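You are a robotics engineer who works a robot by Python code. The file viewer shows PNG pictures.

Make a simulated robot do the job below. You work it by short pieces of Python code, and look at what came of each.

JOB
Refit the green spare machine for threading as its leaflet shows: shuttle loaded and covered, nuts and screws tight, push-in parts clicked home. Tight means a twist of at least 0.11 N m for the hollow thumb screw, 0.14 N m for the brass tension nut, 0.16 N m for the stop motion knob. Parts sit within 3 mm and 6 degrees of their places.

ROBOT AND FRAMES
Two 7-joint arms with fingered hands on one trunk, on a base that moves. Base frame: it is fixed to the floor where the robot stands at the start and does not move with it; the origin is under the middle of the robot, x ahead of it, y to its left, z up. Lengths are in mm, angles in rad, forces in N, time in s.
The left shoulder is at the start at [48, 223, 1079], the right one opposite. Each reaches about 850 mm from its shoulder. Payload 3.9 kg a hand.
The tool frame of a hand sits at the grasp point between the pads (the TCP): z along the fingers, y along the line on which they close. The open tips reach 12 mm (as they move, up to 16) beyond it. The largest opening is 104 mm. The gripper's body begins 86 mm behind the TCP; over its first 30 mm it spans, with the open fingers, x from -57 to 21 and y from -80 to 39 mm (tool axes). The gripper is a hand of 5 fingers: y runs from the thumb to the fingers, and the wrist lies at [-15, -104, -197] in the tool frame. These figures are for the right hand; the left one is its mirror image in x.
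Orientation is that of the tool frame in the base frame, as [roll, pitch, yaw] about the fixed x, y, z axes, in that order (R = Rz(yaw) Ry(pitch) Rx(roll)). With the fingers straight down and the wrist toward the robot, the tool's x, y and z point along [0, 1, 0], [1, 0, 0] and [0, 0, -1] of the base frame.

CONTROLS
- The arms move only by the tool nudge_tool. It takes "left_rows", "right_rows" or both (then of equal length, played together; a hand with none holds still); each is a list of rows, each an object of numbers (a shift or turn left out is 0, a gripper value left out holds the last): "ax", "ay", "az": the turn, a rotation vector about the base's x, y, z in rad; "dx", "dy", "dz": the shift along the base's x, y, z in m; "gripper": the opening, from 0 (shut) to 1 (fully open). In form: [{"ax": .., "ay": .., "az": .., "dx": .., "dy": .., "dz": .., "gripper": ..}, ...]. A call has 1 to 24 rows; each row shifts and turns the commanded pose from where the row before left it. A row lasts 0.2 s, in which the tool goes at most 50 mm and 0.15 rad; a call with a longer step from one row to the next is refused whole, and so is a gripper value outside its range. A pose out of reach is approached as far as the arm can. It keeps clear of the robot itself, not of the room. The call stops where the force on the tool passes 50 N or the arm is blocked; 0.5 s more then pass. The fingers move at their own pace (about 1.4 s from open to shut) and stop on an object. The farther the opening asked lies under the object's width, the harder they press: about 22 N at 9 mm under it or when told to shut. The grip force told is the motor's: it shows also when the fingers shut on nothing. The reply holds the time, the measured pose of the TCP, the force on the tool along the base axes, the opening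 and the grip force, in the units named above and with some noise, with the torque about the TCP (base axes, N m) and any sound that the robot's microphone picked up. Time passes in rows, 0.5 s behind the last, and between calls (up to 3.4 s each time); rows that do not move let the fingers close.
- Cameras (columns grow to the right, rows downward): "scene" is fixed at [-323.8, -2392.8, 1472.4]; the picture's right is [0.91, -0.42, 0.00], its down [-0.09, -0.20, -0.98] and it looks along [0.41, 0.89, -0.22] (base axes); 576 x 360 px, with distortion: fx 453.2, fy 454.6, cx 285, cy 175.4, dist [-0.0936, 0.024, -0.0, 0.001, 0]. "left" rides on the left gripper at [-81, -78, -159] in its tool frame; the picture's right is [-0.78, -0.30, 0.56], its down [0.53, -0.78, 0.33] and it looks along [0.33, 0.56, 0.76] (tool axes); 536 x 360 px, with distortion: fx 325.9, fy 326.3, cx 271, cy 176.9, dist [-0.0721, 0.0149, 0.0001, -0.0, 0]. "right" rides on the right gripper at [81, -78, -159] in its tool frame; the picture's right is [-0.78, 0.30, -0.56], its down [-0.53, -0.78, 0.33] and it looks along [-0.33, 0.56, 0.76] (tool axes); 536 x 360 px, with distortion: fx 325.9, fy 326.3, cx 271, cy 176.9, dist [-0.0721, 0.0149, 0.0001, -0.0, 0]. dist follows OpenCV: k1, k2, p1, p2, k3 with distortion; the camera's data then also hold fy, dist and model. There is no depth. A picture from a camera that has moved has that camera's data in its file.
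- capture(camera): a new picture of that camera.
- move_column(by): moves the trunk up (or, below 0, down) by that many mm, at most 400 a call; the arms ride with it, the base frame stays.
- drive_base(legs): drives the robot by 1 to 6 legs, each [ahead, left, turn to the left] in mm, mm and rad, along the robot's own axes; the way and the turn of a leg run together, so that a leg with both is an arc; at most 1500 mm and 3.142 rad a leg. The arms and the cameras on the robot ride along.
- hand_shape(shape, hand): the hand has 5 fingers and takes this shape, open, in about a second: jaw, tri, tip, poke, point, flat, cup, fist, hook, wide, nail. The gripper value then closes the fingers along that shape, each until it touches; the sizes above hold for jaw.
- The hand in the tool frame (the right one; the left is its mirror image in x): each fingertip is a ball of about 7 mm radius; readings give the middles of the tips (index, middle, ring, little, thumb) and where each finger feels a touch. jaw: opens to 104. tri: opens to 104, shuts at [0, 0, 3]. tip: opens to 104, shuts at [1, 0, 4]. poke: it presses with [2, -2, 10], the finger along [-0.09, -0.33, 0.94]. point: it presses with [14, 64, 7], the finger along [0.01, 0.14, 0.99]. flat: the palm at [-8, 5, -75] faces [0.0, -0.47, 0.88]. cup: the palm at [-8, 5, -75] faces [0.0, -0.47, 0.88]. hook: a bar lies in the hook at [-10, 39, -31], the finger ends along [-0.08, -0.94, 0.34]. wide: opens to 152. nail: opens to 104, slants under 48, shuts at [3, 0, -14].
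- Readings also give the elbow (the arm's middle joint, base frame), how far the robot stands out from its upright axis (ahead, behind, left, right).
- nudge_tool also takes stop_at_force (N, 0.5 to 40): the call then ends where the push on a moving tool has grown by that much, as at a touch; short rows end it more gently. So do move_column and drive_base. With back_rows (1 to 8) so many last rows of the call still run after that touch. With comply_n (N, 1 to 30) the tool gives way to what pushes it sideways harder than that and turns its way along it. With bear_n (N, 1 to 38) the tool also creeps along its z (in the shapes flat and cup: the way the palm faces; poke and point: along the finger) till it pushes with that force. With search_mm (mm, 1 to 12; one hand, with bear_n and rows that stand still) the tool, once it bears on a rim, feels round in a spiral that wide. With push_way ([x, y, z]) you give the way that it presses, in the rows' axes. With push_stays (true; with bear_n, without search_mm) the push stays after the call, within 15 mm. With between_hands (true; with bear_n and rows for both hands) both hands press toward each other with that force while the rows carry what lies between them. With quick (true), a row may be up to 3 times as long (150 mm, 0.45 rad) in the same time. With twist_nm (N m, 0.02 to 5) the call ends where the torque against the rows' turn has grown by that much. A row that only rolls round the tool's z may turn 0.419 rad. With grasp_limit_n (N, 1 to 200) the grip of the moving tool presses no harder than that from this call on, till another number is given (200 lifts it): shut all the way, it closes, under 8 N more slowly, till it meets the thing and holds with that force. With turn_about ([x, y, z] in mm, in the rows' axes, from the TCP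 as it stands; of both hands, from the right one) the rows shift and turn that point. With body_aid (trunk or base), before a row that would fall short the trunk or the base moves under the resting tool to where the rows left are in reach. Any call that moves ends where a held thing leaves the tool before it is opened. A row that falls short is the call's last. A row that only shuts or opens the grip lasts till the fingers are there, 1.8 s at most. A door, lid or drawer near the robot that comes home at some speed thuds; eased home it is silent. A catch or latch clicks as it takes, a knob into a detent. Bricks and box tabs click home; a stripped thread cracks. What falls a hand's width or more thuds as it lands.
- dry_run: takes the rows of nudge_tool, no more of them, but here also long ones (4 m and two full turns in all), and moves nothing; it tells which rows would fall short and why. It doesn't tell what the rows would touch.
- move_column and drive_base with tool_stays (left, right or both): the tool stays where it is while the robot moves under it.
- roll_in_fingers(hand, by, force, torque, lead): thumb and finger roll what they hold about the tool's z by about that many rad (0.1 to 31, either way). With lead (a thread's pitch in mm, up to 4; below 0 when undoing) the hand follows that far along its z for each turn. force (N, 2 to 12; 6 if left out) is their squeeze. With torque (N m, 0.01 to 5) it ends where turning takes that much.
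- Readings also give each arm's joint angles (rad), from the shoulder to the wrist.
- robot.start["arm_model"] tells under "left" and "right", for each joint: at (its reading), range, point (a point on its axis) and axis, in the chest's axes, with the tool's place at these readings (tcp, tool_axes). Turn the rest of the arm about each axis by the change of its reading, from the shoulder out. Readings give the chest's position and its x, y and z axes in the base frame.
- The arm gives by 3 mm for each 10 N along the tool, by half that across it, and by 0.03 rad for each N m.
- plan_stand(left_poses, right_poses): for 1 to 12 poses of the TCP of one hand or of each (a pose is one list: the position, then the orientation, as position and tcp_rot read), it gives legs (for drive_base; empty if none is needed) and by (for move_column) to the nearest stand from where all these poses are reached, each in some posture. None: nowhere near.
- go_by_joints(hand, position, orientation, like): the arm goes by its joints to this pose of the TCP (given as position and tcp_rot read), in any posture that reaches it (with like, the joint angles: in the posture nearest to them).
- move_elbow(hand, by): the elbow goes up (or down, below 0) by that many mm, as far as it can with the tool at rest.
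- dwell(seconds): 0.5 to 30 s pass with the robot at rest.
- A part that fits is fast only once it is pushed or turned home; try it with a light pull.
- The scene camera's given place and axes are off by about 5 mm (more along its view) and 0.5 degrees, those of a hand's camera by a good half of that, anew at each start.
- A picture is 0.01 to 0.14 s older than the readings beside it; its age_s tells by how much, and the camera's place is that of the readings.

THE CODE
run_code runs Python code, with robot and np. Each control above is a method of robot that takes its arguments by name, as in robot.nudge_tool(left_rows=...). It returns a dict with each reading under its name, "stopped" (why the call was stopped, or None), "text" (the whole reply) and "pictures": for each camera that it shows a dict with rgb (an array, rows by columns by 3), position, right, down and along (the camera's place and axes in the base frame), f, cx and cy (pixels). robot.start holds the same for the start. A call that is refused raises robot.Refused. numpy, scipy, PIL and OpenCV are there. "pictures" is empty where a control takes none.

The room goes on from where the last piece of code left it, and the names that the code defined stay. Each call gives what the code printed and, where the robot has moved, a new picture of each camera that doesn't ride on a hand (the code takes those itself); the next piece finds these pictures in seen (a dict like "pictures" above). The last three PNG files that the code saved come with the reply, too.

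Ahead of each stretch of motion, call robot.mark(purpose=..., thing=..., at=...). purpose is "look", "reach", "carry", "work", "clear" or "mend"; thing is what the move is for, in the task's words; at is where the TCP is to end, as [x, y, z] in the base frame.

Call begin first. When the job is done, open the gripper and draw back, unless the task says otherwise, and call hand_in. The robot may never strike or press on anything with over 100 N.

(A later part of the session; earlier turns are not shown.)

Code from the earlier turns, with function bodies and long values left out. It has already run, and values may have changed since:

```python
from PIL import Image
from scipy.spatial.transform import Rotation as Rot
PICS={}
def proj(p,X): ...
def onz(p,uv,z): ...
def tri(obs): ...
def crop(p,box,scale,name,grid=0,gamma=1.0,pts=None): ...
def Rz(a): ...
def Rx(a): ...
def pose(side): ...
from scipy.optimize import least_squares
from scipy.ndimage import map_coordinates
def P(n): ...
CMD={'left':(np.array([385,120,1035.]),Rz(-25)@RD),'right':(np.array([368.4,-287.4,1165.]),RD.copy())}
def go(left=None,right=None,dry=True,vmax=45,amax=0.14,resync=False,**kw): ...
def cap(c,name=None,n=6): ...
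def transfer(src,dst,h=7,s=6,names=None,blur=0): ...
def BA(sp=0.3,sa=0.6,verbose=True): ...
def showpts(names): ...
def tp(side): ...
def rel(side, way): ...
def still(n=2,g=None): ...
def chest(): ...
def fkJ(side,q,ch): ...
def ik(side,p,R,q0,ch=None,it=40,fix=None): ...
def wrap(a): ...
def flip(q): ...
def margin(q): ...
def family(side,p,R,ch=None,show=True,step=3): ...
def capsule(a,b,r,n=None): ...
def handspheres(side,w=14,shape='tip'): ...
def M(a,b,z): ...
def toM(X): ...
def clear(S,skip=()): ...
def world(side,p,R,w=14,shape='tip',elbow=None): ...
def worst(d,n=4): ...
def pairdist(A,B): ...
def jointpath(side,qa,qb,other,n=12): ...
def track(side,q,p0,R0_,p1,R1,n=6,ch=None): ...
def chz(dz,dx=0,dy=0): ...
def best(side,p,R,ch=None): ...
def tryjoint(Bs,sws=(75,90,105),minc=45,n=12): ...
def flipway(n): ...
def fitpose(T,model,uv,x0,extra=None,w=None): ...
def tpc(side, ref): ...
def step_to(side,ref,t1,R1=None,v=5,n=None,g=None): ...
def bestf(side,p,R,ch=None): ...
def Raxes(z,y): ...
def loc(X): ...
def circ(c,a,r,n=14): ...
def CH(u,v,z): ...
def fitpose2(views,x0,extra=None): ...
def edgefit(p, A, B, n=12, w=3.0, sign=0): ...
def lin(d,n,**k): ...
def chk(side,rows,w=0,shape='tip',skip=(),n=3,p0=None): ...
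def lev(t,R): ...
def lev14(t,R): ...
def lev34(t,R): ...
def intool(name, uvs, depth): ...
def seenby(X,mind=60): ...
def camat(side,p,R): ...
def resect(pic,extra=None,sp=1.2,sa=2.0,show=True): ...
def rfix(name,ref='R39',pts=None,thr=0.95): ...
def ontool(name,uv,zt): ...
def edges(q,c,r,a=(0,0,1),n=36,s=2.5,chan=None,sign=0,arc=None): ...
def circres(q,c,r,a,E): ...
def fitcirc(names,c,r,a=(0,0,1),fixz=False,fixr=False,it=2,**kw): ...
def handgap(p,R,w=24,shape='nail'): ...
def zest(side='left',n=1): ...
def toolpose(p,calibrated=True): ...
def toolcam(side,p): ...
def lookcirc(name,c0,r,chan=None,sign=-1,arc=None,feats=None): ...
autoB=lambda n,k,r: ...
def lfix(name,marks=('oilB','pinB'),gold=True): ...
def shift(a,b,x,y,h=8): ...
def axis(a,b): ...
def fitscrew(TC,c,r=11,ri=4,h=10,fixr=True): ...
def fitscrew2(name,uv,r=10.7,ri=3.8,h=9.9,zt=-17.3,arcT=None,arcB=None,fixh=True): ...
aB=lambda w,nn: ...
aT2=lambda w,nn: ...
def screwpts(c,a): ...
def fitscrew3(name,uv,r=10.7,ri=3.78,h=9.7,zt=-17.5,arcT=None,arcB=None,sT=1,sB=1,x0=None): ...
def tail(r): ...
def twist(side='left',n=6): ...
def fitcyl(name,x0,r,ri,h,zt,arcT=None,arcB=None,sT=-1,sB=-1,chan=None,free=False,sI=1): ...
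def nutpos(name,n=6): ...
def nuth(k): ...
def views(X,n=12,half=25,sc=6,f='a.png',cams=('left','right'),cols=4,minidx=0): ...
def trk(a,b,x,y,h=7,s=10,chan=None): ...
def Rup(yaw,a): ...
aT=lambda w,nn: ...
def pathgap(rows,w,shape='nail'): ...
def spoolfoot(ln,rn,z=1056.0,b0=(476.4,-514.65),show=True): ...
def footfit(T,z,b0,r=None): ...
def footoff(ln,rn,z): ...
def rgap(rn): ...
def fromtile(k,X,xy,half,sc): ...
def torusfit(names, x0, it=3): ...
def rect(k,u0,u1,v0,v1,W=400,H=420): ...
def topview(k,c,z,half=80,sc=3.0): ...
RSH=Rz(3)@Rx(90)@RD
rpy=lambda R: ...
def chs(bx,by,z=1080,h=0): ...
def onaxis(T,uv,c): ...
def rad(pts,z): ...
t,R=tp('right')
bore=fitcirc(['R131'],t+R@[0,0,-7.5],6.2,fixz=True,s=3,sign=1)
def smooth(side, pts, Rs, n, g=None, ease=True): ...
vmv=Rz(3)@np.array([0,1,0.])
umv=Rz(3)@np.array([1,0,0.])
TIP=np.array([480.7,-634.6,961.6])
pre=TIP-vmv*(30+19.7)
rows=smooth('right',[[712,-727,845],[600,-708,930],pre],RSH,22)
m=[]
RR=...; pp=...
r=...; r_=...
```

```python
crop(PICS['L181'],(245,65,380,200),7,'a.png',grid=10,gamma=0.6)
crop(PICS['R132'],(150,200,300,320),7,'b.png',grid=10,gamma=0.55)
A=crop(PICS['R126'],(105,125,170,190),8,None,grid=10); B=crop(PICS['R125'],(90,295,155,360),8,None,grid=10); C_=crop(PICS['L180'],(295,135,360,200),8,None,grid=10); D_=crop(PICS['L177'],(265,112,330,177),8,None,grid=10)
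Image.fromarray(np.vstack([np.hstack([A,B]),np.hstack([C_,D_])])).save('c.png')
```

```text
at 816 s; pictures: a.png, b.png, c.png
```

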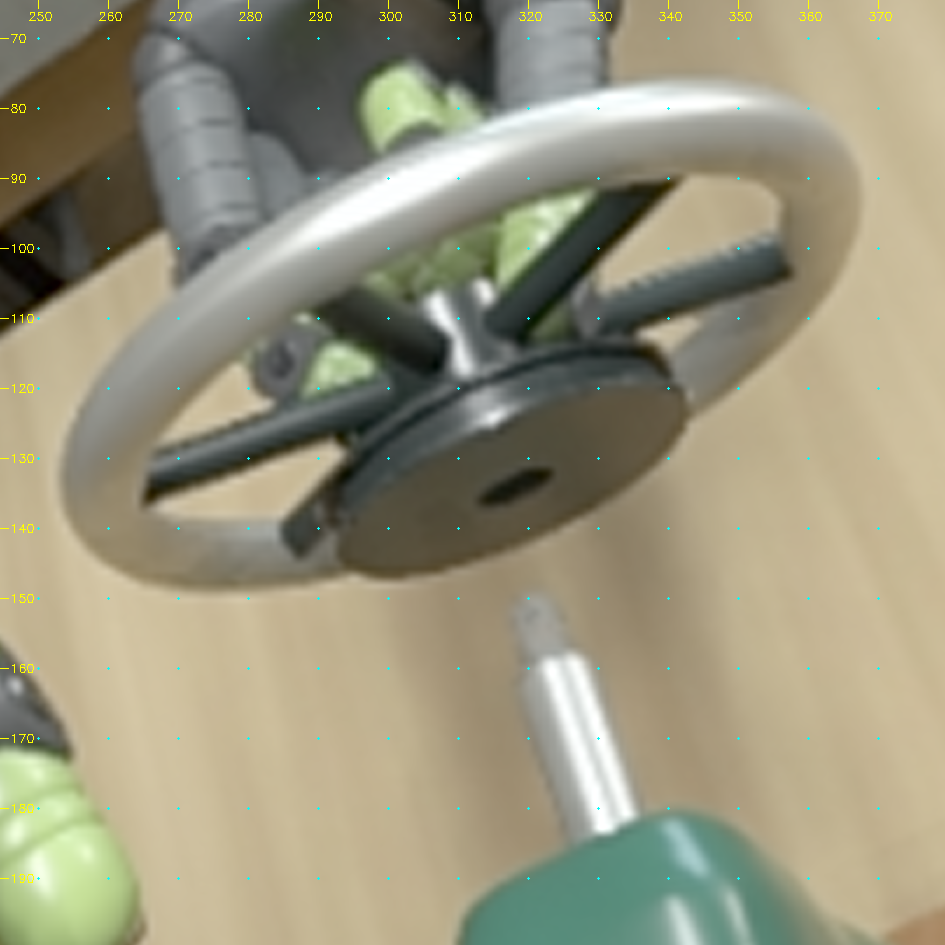

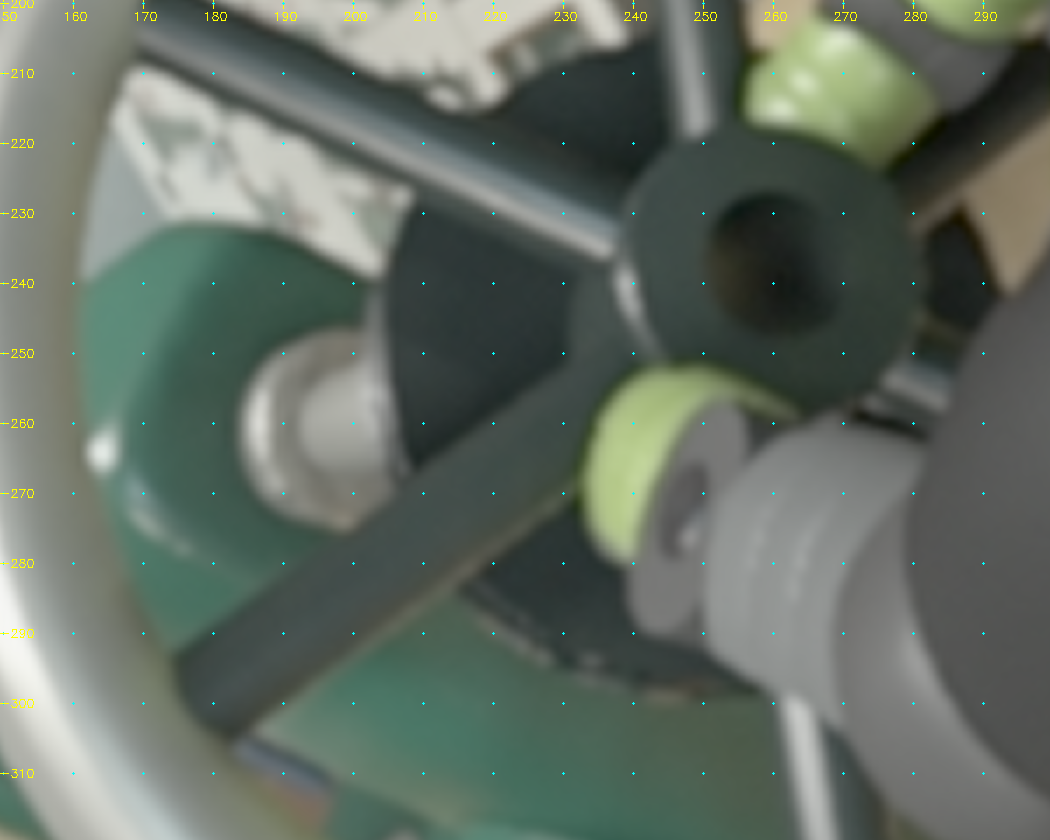

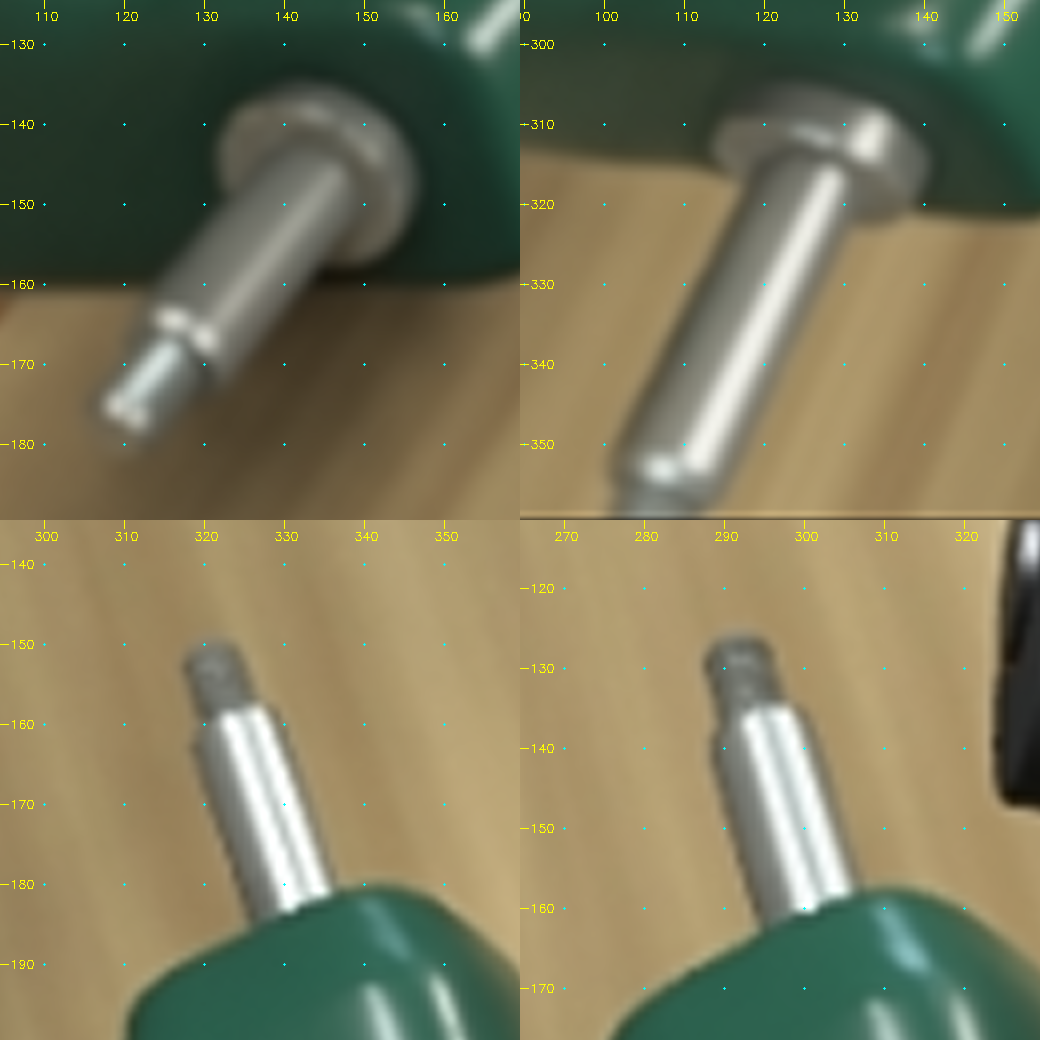

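```python
def basis(a):
    a=np.array(a,float)/np.linalg.norm(a); e=np.cross(a,[0.1,0.2,1]); e/=np.linalg.norm(e); return a,e,np.cross(a,e)
def wmodel(T,c,a,parts,n=72,RR=60.6,rt=5.85):
    a,e,f=basis(a); th=np.linspace(0,2*np.pi,n,endpoint=False); er=np.cos(th)[:,None]*e+np.sin(th)[:,None]*f; et=np.cross(a,er); out=[]
    for p in parts:
        if p in('O','I'):
            C=c+RR*er; v=C-T['position']; v/=np.linalg.norm(v,axis=1)[:,None]; nn=np.cross(et,v); nn/=np.linalg.norm(nn,axis=1)[:,None]; nn*=np.sign((nn*er).sum(1))[:,None]
            out.append(proj(T,C+(rt if p=='O' else -rt)*nn))
        else: out.append(proj(T,c+p[0]*a+p[1]*er))
    return out
def gradsearch(im,w,nn,s):
    ts=np.arange(-s,s+.01,.1); v=np.stack([map_coordinates(im[...,j],[w[1]+ts*nn[1],w[0]+ts*nn[0]],order=3,mode='nearest',prefilter=False) for j in range(3)],1)
    dv=np.gradient(v,axis=0); lum=dv.mean(1); m=np.sqrt(lum**2+4*((dv-lum[:,None])**2).sum(1)); k=np.argmax(m)
    return (w+ts[k]*nn,m[k]) if 0<k<len(ts)-1 else (None,0)
from scipy.ndimage import spline_filter
def wfit(name,c,a,parts,mask=None,ss=(5,3,2,1.5),thr=0.5,file=None,box=None,T=None,RR=60.6,aprior=None):
    T=T or P(name); im=np.stack([spline_filter(T['rgb'][...,j].astype(float)) for j in range(3)],2); a0,e,f=basis(a); x=np.r_[c,0,0].astype(float)
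    ax=lambda x:a0+x[3]/100*e+x[4]/100*f
    for s in ss:
        M=wmodel(T,x[:3],ax(x),parts,RR=RR); rec=[]
        for j,uv in enumerate(M):
            for i,w in enumerate(uv):
                if not(4<w[0]<531 and 4<w[1]<355) or (mask and not mask(j,w)): continue
                tg=uv[(i+1)%len(uv)]-uv[i-1]; nn=np.array([tg[1],-tg[0]]); nn/=np.linalg.norm(nn); p,m=gradsearch(im,w,nn,s)
                if p is not None and m>thr: rec.append((j,i,p,nn))
        def fn(x):
            M=wmodel(T,x[:3],ax(x),parts,RR=RR); return np.r_[np.array([(M[j][i]-p)@nn for j,i,p,nn in rec])/0.25,x[3:]/(aprior or 100)]
        S=least_squares(fn,x,loss='cauchy'); x=S.x
    aa=ax(x)/np.linalg.norm(ax(x)); sd=np.sqrt(np.diag(np.linalg.inv(S.jac.T@S.jac)))
    print(name,'c',x[:3].round(2),'yaw %.2f pitch %.2f'%(np.degrees(np.arctan2(-aa[0],aa[1])),np.degrees(np.arcsin(aa[2]))),'n',len(rec),'med px %.2f'%(0.25*np.median(np.abs(S.fun))),'sd',sd.round(2))
    if file: crop(PICS[name],box,int(1000/(box[2]-box[0])*10)/10,file,gamma=0.6,pts=np.vstack(wmodel(T,x[:3],aa,parts,RR=RR))[::2])
    return x[:3],aa
t,R=toolpose(PICS['R132'],False); print(t,R.round(3))
mR=lambda j,w:(w[0]<290 and w[1]<350) if j<2 else True
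cR,aR=wfit('R132',t+R@[0,0,0],R[:,2],['O','I',(-7.3,6.25)],mask=mR,file='a.png',box=(120,130,370,360))
mL=lambda j,w: True if j!=1 else (w[0]<285 or w[0]>345)
cL,aL=wfit('L181',cR,aR,['O','I',(19.8,6.25),(19.8,29)],mask=mL,file='b.png',box=(245,65,380,200))
print('tool frame',R.T@(cR-t),R.T@aR)
print(tri([(P('R126'),(120.3,177.3)),(P('L180'),(320.8,151.5)),(P('L177'),(291.5,127.9))]))
print(tri([(P('R126'),(143.3,147.5)),(P('R125'),(125.5,315.5)),(P('R132'),(200.2,260.5))]))
```

```text
[ 481.2  -685.99  961.71] [[ 0.01  1.   -0.04]
 [ 0.    0.04  1.  ]
 [ 1.   -0.01 -0.  ]]
R132 c [ 481.5  -682.94  962.34] yaw 3.81 pitch -0.50 n 48 med px 0.36 sd [0.09 0.41 0.09 0.47 0.95]
L181 c [ 483.63 -684.69  958.82] yaw 4.56 pitch 0.92 n 114 med px 0.62 sd [0.25 0.49 0.64 0.38 0.39]
tool frame [0.63 0.43 3.03] [-0.01 -0.02  1.  ]
(array([ 481.01, -633.88,  962.45]), [0.5, 1.31, 0.97])
(array([ 480.03, -587.62,  959.42]), [0.7, 0.33, 0.48])
at 816 s; pictures: a.png, b.png
```

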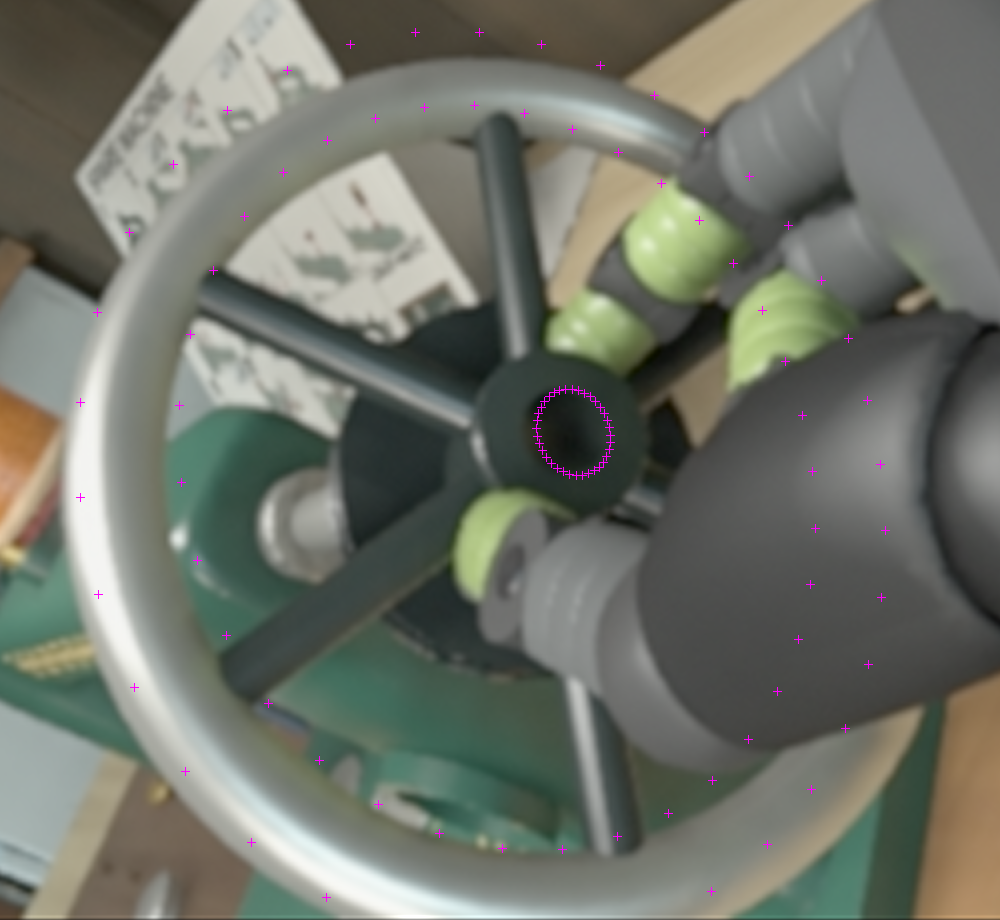

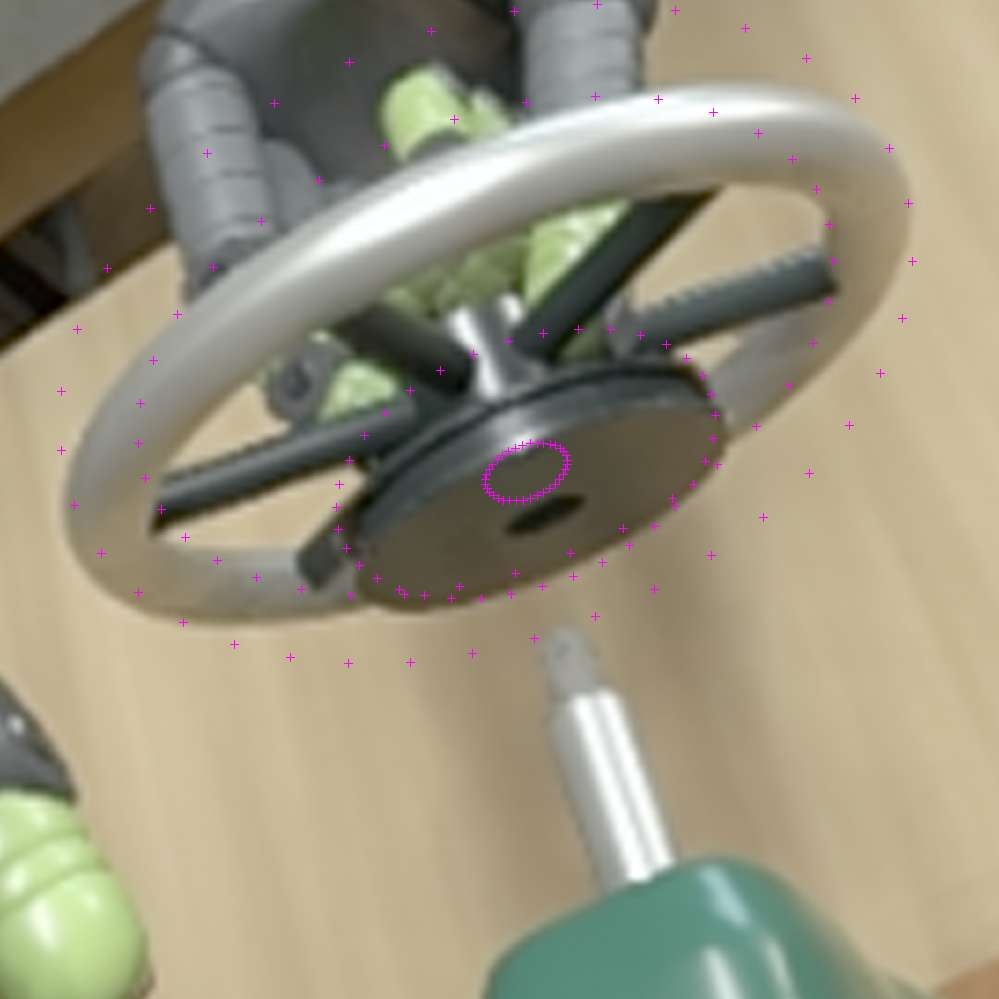

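```python
def dirv(yaw,pit): return Rz(yaw)@Rx(pit)@np.array([0,1,0.])
cR,aR=wfit('R132',t+R@[0,0,0],dirv(3,-13),['O','I',(-7.3,6.25)],mask=mR,ss=(7,5,3,2,1.5),file='a.png',box=(120,130,370,360))
cL,aL=wfit('L181',cR,dirv(3,-13),['O','I',(19.8,6.25),(19.8,29)],mask=mL,ss=(5,4,3,2,1.5),file='b.png',box=(245,65,380,200))
print('tool frame',R.T@(cR-t),R.T@aR)
```

```text
R132 c [ 481.73 -681.8   961.06] yaw 1.49 pitch -17.17 n 87 med px 0.17 sd [0.06 0.19 0.06 0.37 0.53]
L181 c [ 482.58 -675.85  964.43] yaw 3.64 pitch -17.34 n 217 med px 0.24 sd [0.13 0.31 0.42 0.2  0.23]
tool frame [-0.64  0.71  4.16] [-0.29  0.02  0.96]
at 816 s; pictures: a.png, b.png
```

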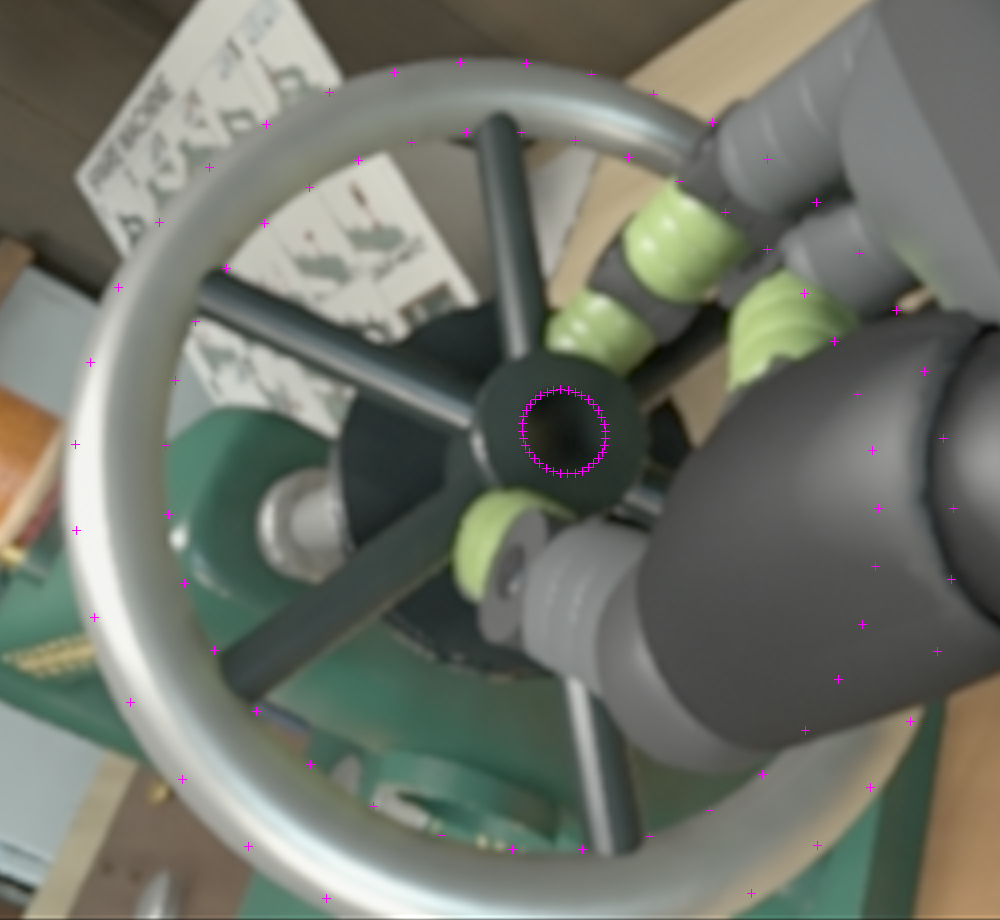

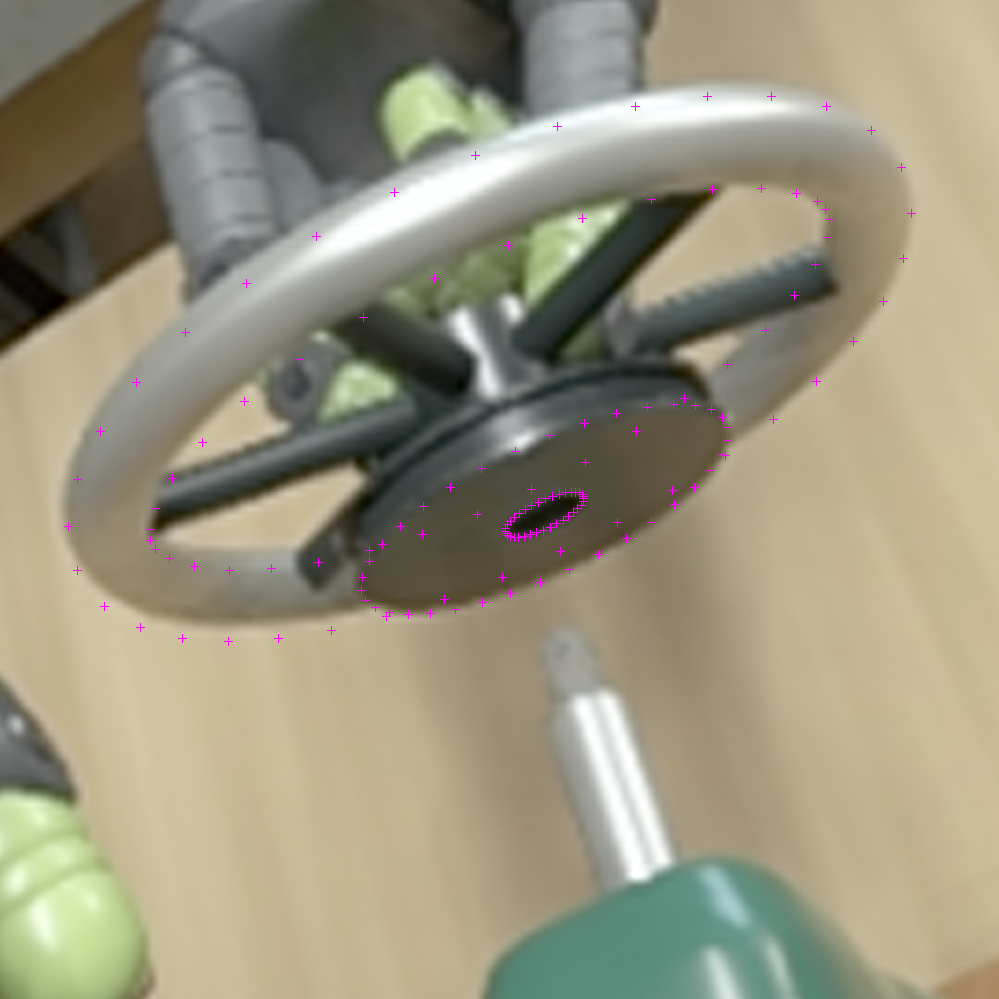

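```python
l=cap('left','L182'); r_=cap('right','R133')
t,R=toolpose(PICS['R133'],False)
cR,aR=wfit('R133',cR,aR,['O','I',(-7.3,6.25)],mask=mR,ss=(3,2,1.5),file='a.png',box=(120,130,370,360))
print('tool frame',R.T@(cR-t),R.T@aR)
cL,aL=wfit('L182',cR,aR,['O','I'],mask=mL,ss=(4,3,2,1.5))
for o in(21,22,23,24):
    print(o,end=' '); wfit('L182',cL,aL,['O','I',(o,6.25),(o,29.5)],mask=mL,ss=(2,1.5),file='b.png' if o==23 else None,box=(245,65,380,200))
print(robot.capture(camera='right')['text'][:700])
```

```text
R133 c [ 481.75 -681.88  961.06] yaw 1.45 pitch -17.10 n 84 med px 0.18 sd [0.06 0.19 0.06 0.4  0.57]
tool frame [-0.64  0.73  4.08] [-0.29  0.02  0.96]
L182 c [ 482.95 -678.34  963.88] yaw 2.30 pitch -16.62 n 98 med px 0.22 sd [0.26 0.4  0.51 0.18 0.26]
21 L182 c [ 482.73 -678.04  963.46] yaw 2.38 pitch -17.20 n 244 med px 0.20 sd [0.14 0.29 0.41 0.16 0.19]
22 L182 c [ 482.76 -678.84  963.73] yaw 2.12 pitch -16.87 n 239 med px 0.21 sd [0.14 0.3  0.41 0.17 0.2 ]
23 L182 c [ 483.38 -680.89  962.47] yaw 2.40 pitch -17.26 n 235 med px 0.23 sd [0.18 0.39 0.53 0.26 0.26]
24 L182 c [ 483.19 -678.7   963.45] yaw 2.29 pitch -16.53 n 127 med px 0.31 sd [0.2  0.35 0.43 0.17 0.21]
taken
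at 816 s; pictures: a.png, b.png
```

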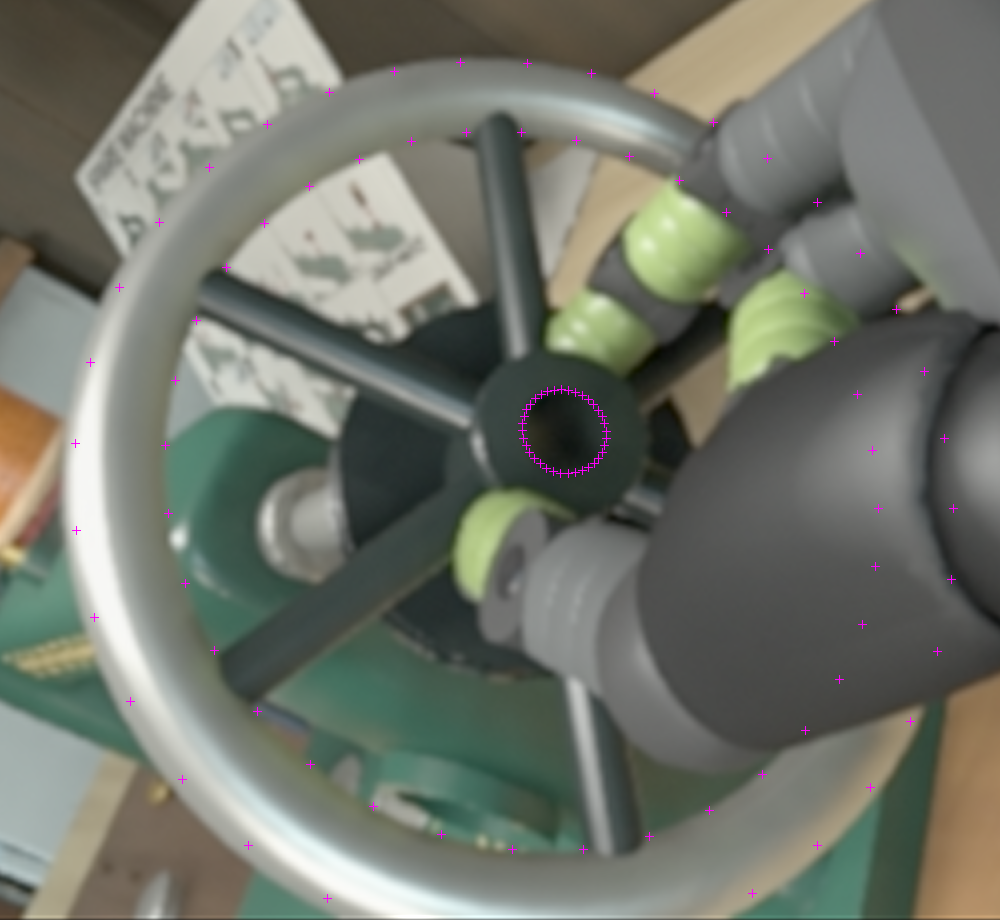

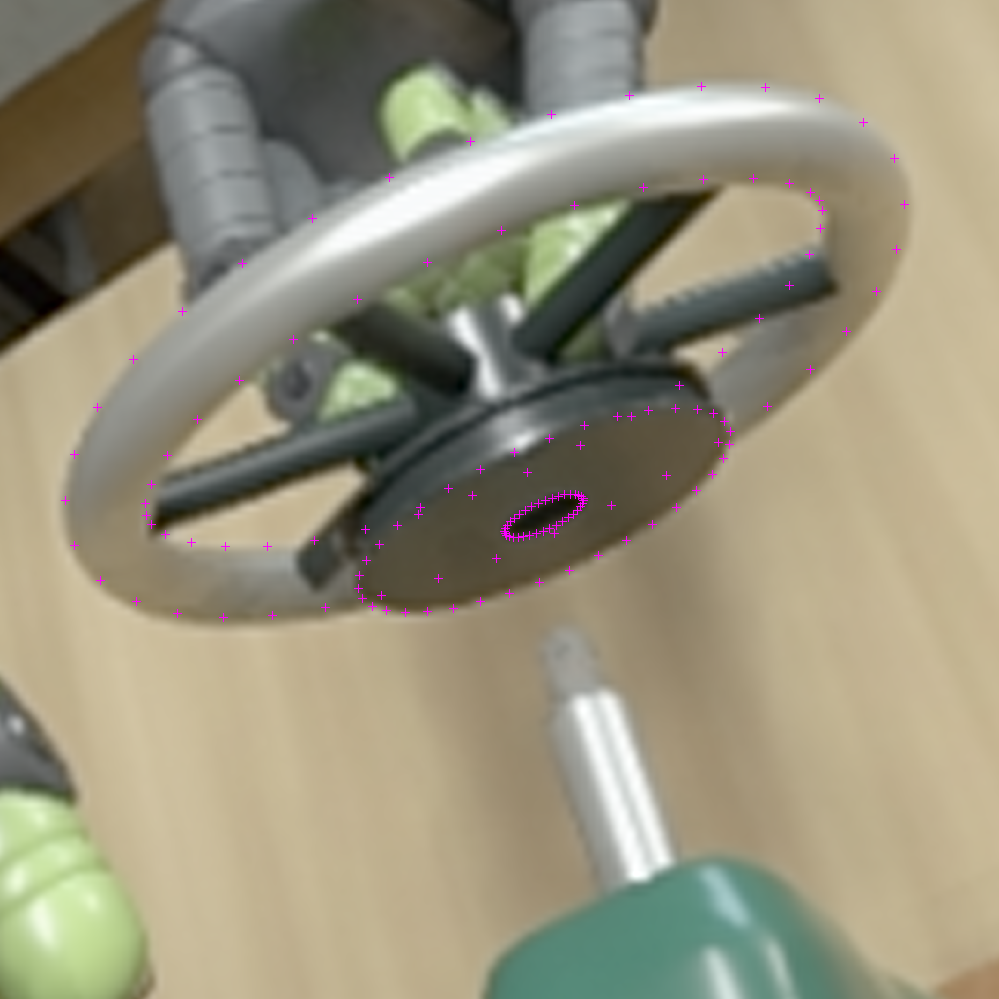

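```python
TL=P('L182'); tipL=onz(TL,np.array([[320.8,151.6]]),961.5)[0]; print('tip by left',tipL, 'collar by right',onz(P('R133'),np.array([[200.2,260.5]]),961.0))
p0,R0_=CMD['right']; Rn=Rz(1)@Rz(2)@Rx(17)@Rz(-2)@R0_
p1=p0+np.array([-0.6,13,-1.5])
rows=smooth('right',[p1],Rn,7)
wr=p1+Rn@np.array([-15,-104,-197.]); print('wrist',wr.round())
if chk('right',rows,20,'tip'):
    r=go(right=rows+still(2))
    l=cap('left','L183'); r_=cap('right','R134')
    t,R=toolpose(PICS['R134'],False)
    cR,aR=wfit('R134',t+R@[-0.64,0.73,4.08],R@[-0.29,0.02,0.96],['O','I',(-7.3,6.25)],mask=mR,ss=(7,5,3,2,1.5),file='a.png',box=(120,130,370,360))
    print('tool frame',R.T@(cR-t),R.T@aR)
    cL,aL=wfit('L183',cR+[1,3,2],aR,['O','I',(21.5,6.25),(21.5,29.5)],mask=mL,ss=(4,3,2,1.5),file='b.png',box=(245,65,390,210))
```

```text
tip by left [ 482.75 -633.15  961.5 ] collar by right [[ 478.36 -594.32  961.  ]]
wrist [ 392. -862.  888.]
7 rows; least clearance [('shaft', (21, 7)), ('arm', (66, 7)), ('pillar', (66, 7)), ('table', (79, 7)), ('wood', (113, 7))]
every row is in reach
t 817.6 stopped: None
  right [483.4, -671.0, 959.3] [-0.002, -1.27, -1.504] F [-0.5, 0.6, -5.5] T [-0.06, 0.0, -0.01] w 17.9 gf 21.6
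   tips [-0.1, 17.2, 4.0] [-0.7, -17.5, 2.5] elbow [113.0, -745.1, 851.9] q [-0.056, 0.337, 0.461, 1.712, 2.124, -1.311, 0.316] err [ 0.7   0.23 -0.8 ]
   > left_mean force: [0.28, 0.03, -0.31]
   > right_mean force: [0.32, -0.1, -6.05]
   > right_touch: [[0.4, 13.5, 3.7], -, -, -, [0.7, -13.0, 3.2]]
R134 c [ 482.27 -667.96  961.79] yaw 4.30 pitch 1.74 n 93 med px 0.19 sd [0.06 0.23 0.04 0.31 0.39]
tool frame [-0.33  0.44  4.03] [-0.27 -0.01  0.96]
L183 c [ 483.79 -664.17  964.31] yaw 3.05 pitch -1.10 n 208 med px 0.20 sd [0.13 0.24 0.36 0.17 0.19]
at 818 s; pictures: scene, a.png, b.png
```

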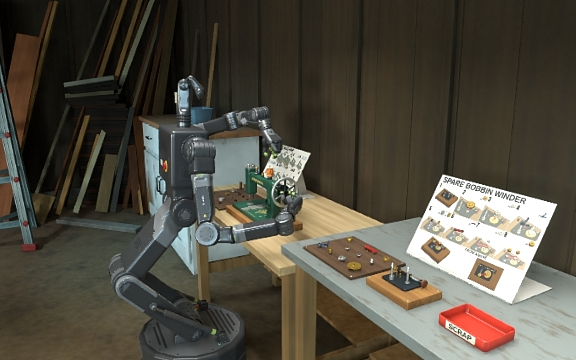

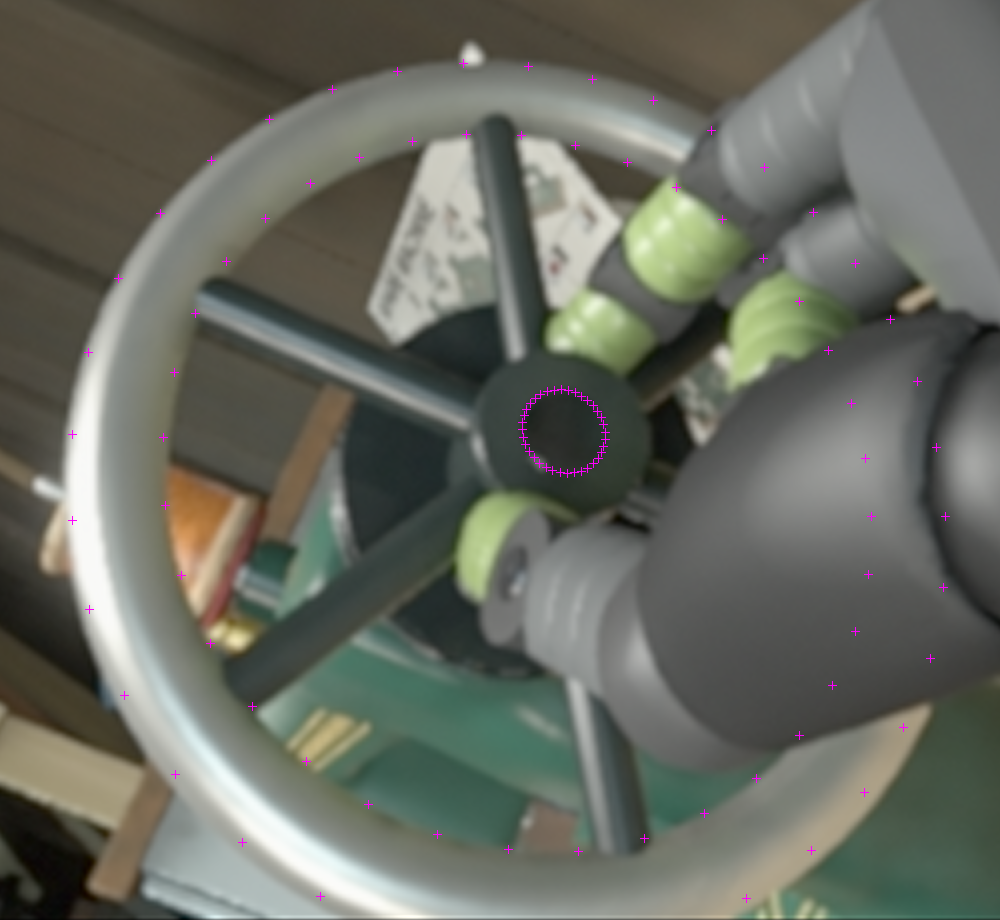

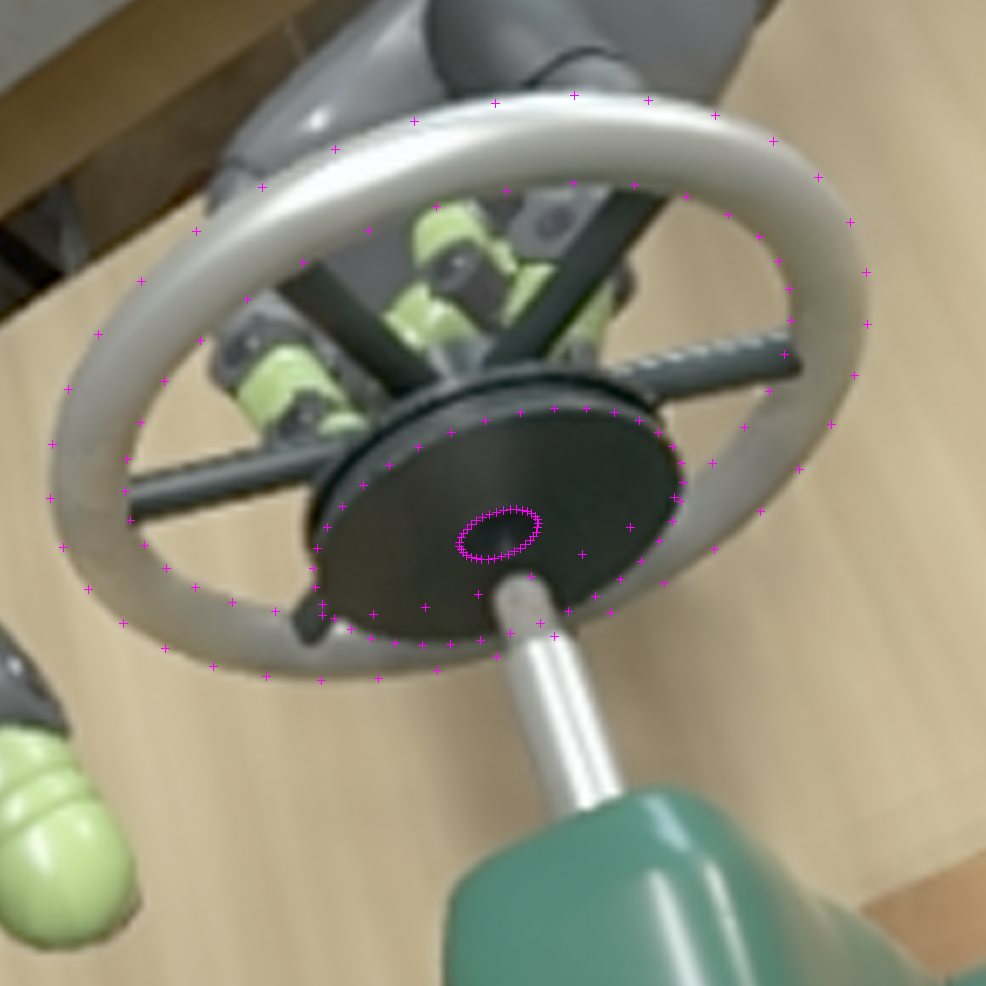

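```python
T=P('R126')
for z in(960,962):
    A_=onz(T,np.array([[120.3,177.3],[127.3,168.3],[143.3,147.5]]),z); print(A_.round(1),np.linalg.norm(A_[0]-A_[2]).round(1),np.linalg.norm(A_[1]-A_[2]).round(1))
cR,aR=wfit('R134',cR,aR,['O','I',(-7.4,6.3)],mask=mR,ss=(2,1.5),RR=61.2)
cL,aL=wfit('L183',cL,aL,['O','I',(21.7,6.3),(21.7,29.8)],mask=mL,ss=(2,1.5),RR=61.2)
print('mouth L',cL+21.7*aL,'mouth R',cR+21.7*aR)
for z in(959,960,961,962,963):
    a=onz(P('L183'),np.array([[320.8,151.6]]),z)[0]; b=onz(P('R133'),np.array([[200.2,260.5]]),z)[0]; print(z,a.round(1),b.round(1),(b-a)@vmv,(b-a)@umv)
crop(PICS['L183'],(300,130,350,190),16,'a.png',grid=5,gamma=0.5);
```

```text
[[ 482.5 -631.1  960. ]
 [ 481.8 -618.8  960. ]
 [ 479.9 -587.2  960. ]] 43.9 31.6
[[ 480.8 -633.3  962. ]
 [ 480.2 -621.2  962. ]
 [ 478.2 -590.   962. ]] 43.4 31.2
R134 c [ 482.26 -667.7   961.61] yaw 4.88 pitch 1.00 n 90 med px 0.26 sd [0.12 0.33 0.04 0.39 0.54]
L183 c [ 484.57 -665.91  962.1 ] yaw 3.03 pitch -1.08 n 211 med px 0.21 sd [0.14 0.24 0.34 0.17 0.19]
mouth L [ 483.42 -644.25  961.69] mouth R [ 480.42 -646.08  961.99]
959 [ 483.7 -634.8  959. ] [ 480.  -587.9  959. ] 47.02412713266507 -1.2184335158963584
960 [ 483.3 -634.1  960. ] [ 479.2 -591.1  960. ] 43.183221172728 -1.9048739377472046
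961 [ 483.  -633.5  961. ] [ 478.4 -594.3  961. ] 39.34231521279104 -2.591314359598045
962 [ 482.7 -632.8  962. ] [ 477.5 -597.5  962. ] 35.50140925285397 -3.277754781448891
963 [ 482.3 -632.2  963. ] [ 476.7 -600.8  963. ] 31.660503292916893 -3.9641952032997363
at 818 s; pictures: a.png
```

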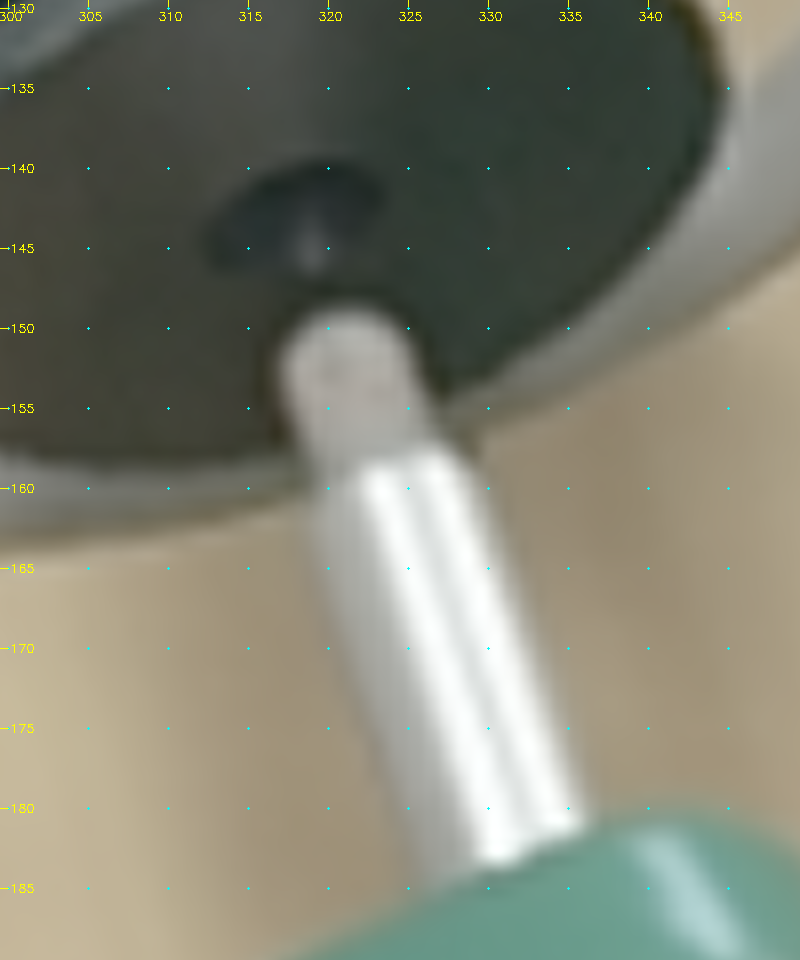

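```python
robot.mark(purpose='work',thing='handwheel',at=[480.5,-617,958])
PW0=CMD['right'][0].copy()
rows=lin(vmv*6+[0.6,0,-1.6],2)+lin(vmv*21,7)+lin(vmv*30,8)
r=go(right=rows,stop_at_force=4)
print('advance',(pose('right')[0]-PW0)@vmv)
l=cap('left','L184'); r_=cap('right','R135')
t,R=toolpose(PICS['R135'],False)
cR,aR=wfit('R135',t+R@[-0.33,0.44,4.0],R@[-0.27,-0.01,0.96],['O','I',(-7.4,6.3)],mask=mR,ss=(5,3,2,1.5),RR=61.2)
print('tool frame',R.T@(cR-t),R.T@aR)
cL,aL=wfit('L184',cR+[2,2,0.5],aR,['O','I',(21.7,29.8)],mask=mL,ss=(4,3,2,1.5),RR=61.2)
crop(l,(245,85,405,235),6,'a.png',gamma=0.6); crop(r_,(120,130,370,360),4,'b.png',gamma=0.6);
```

```text
t 820.1 stopped: stopped in row 10 (right hand): the force on the tool changed by as much as was asked; the commanded pose now lies on the row's line, as far along as the tool got
  right [481.8, -650.3, 957.4] [-0.008, -1.27, -1.498] F [-0.6, -2.1, -6.4] T [-0.05, -0.02, 0.0] w 18.2 gf 21.1
   tips [-0.1, 17.2, 4.0] [-0.3, -16.3, 2.3] elbow [109.2, -731.6, 849.2] q [-0.072, 0.3, 0.431, 1.761, 2.091, -1.276, 0.316] err [0. 0. 0.]
   > right_touch: [[-0.6, 13.3, 3.3], -, -, -, [0.1, -12.3, 3.2]]
   > stopped in row 10 (right hand): the force on the tool changed by as much as was asked; the commanded pose now lies on the row's line, as far along as the tool got
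advance 20.95036122693082
R135 c [ 482.16 -643.08  958.24] yaw 2.84 pitch 1.62 n 75 med px 0.24 sd [0.08 0.31 0.05 0.35 0.61]
tool frame [-2.44  1.58  6.7 ] [-0.27  0.02  0.96]
L184 c [ 483.42 -644.85  959.34] yaw 2.12 pitch -2.51 n 169 med px 0.30 sd [0.14 0.21 0.34 0.18 0.19]
at 820 s; pictures: scene, a.png, b.png
```

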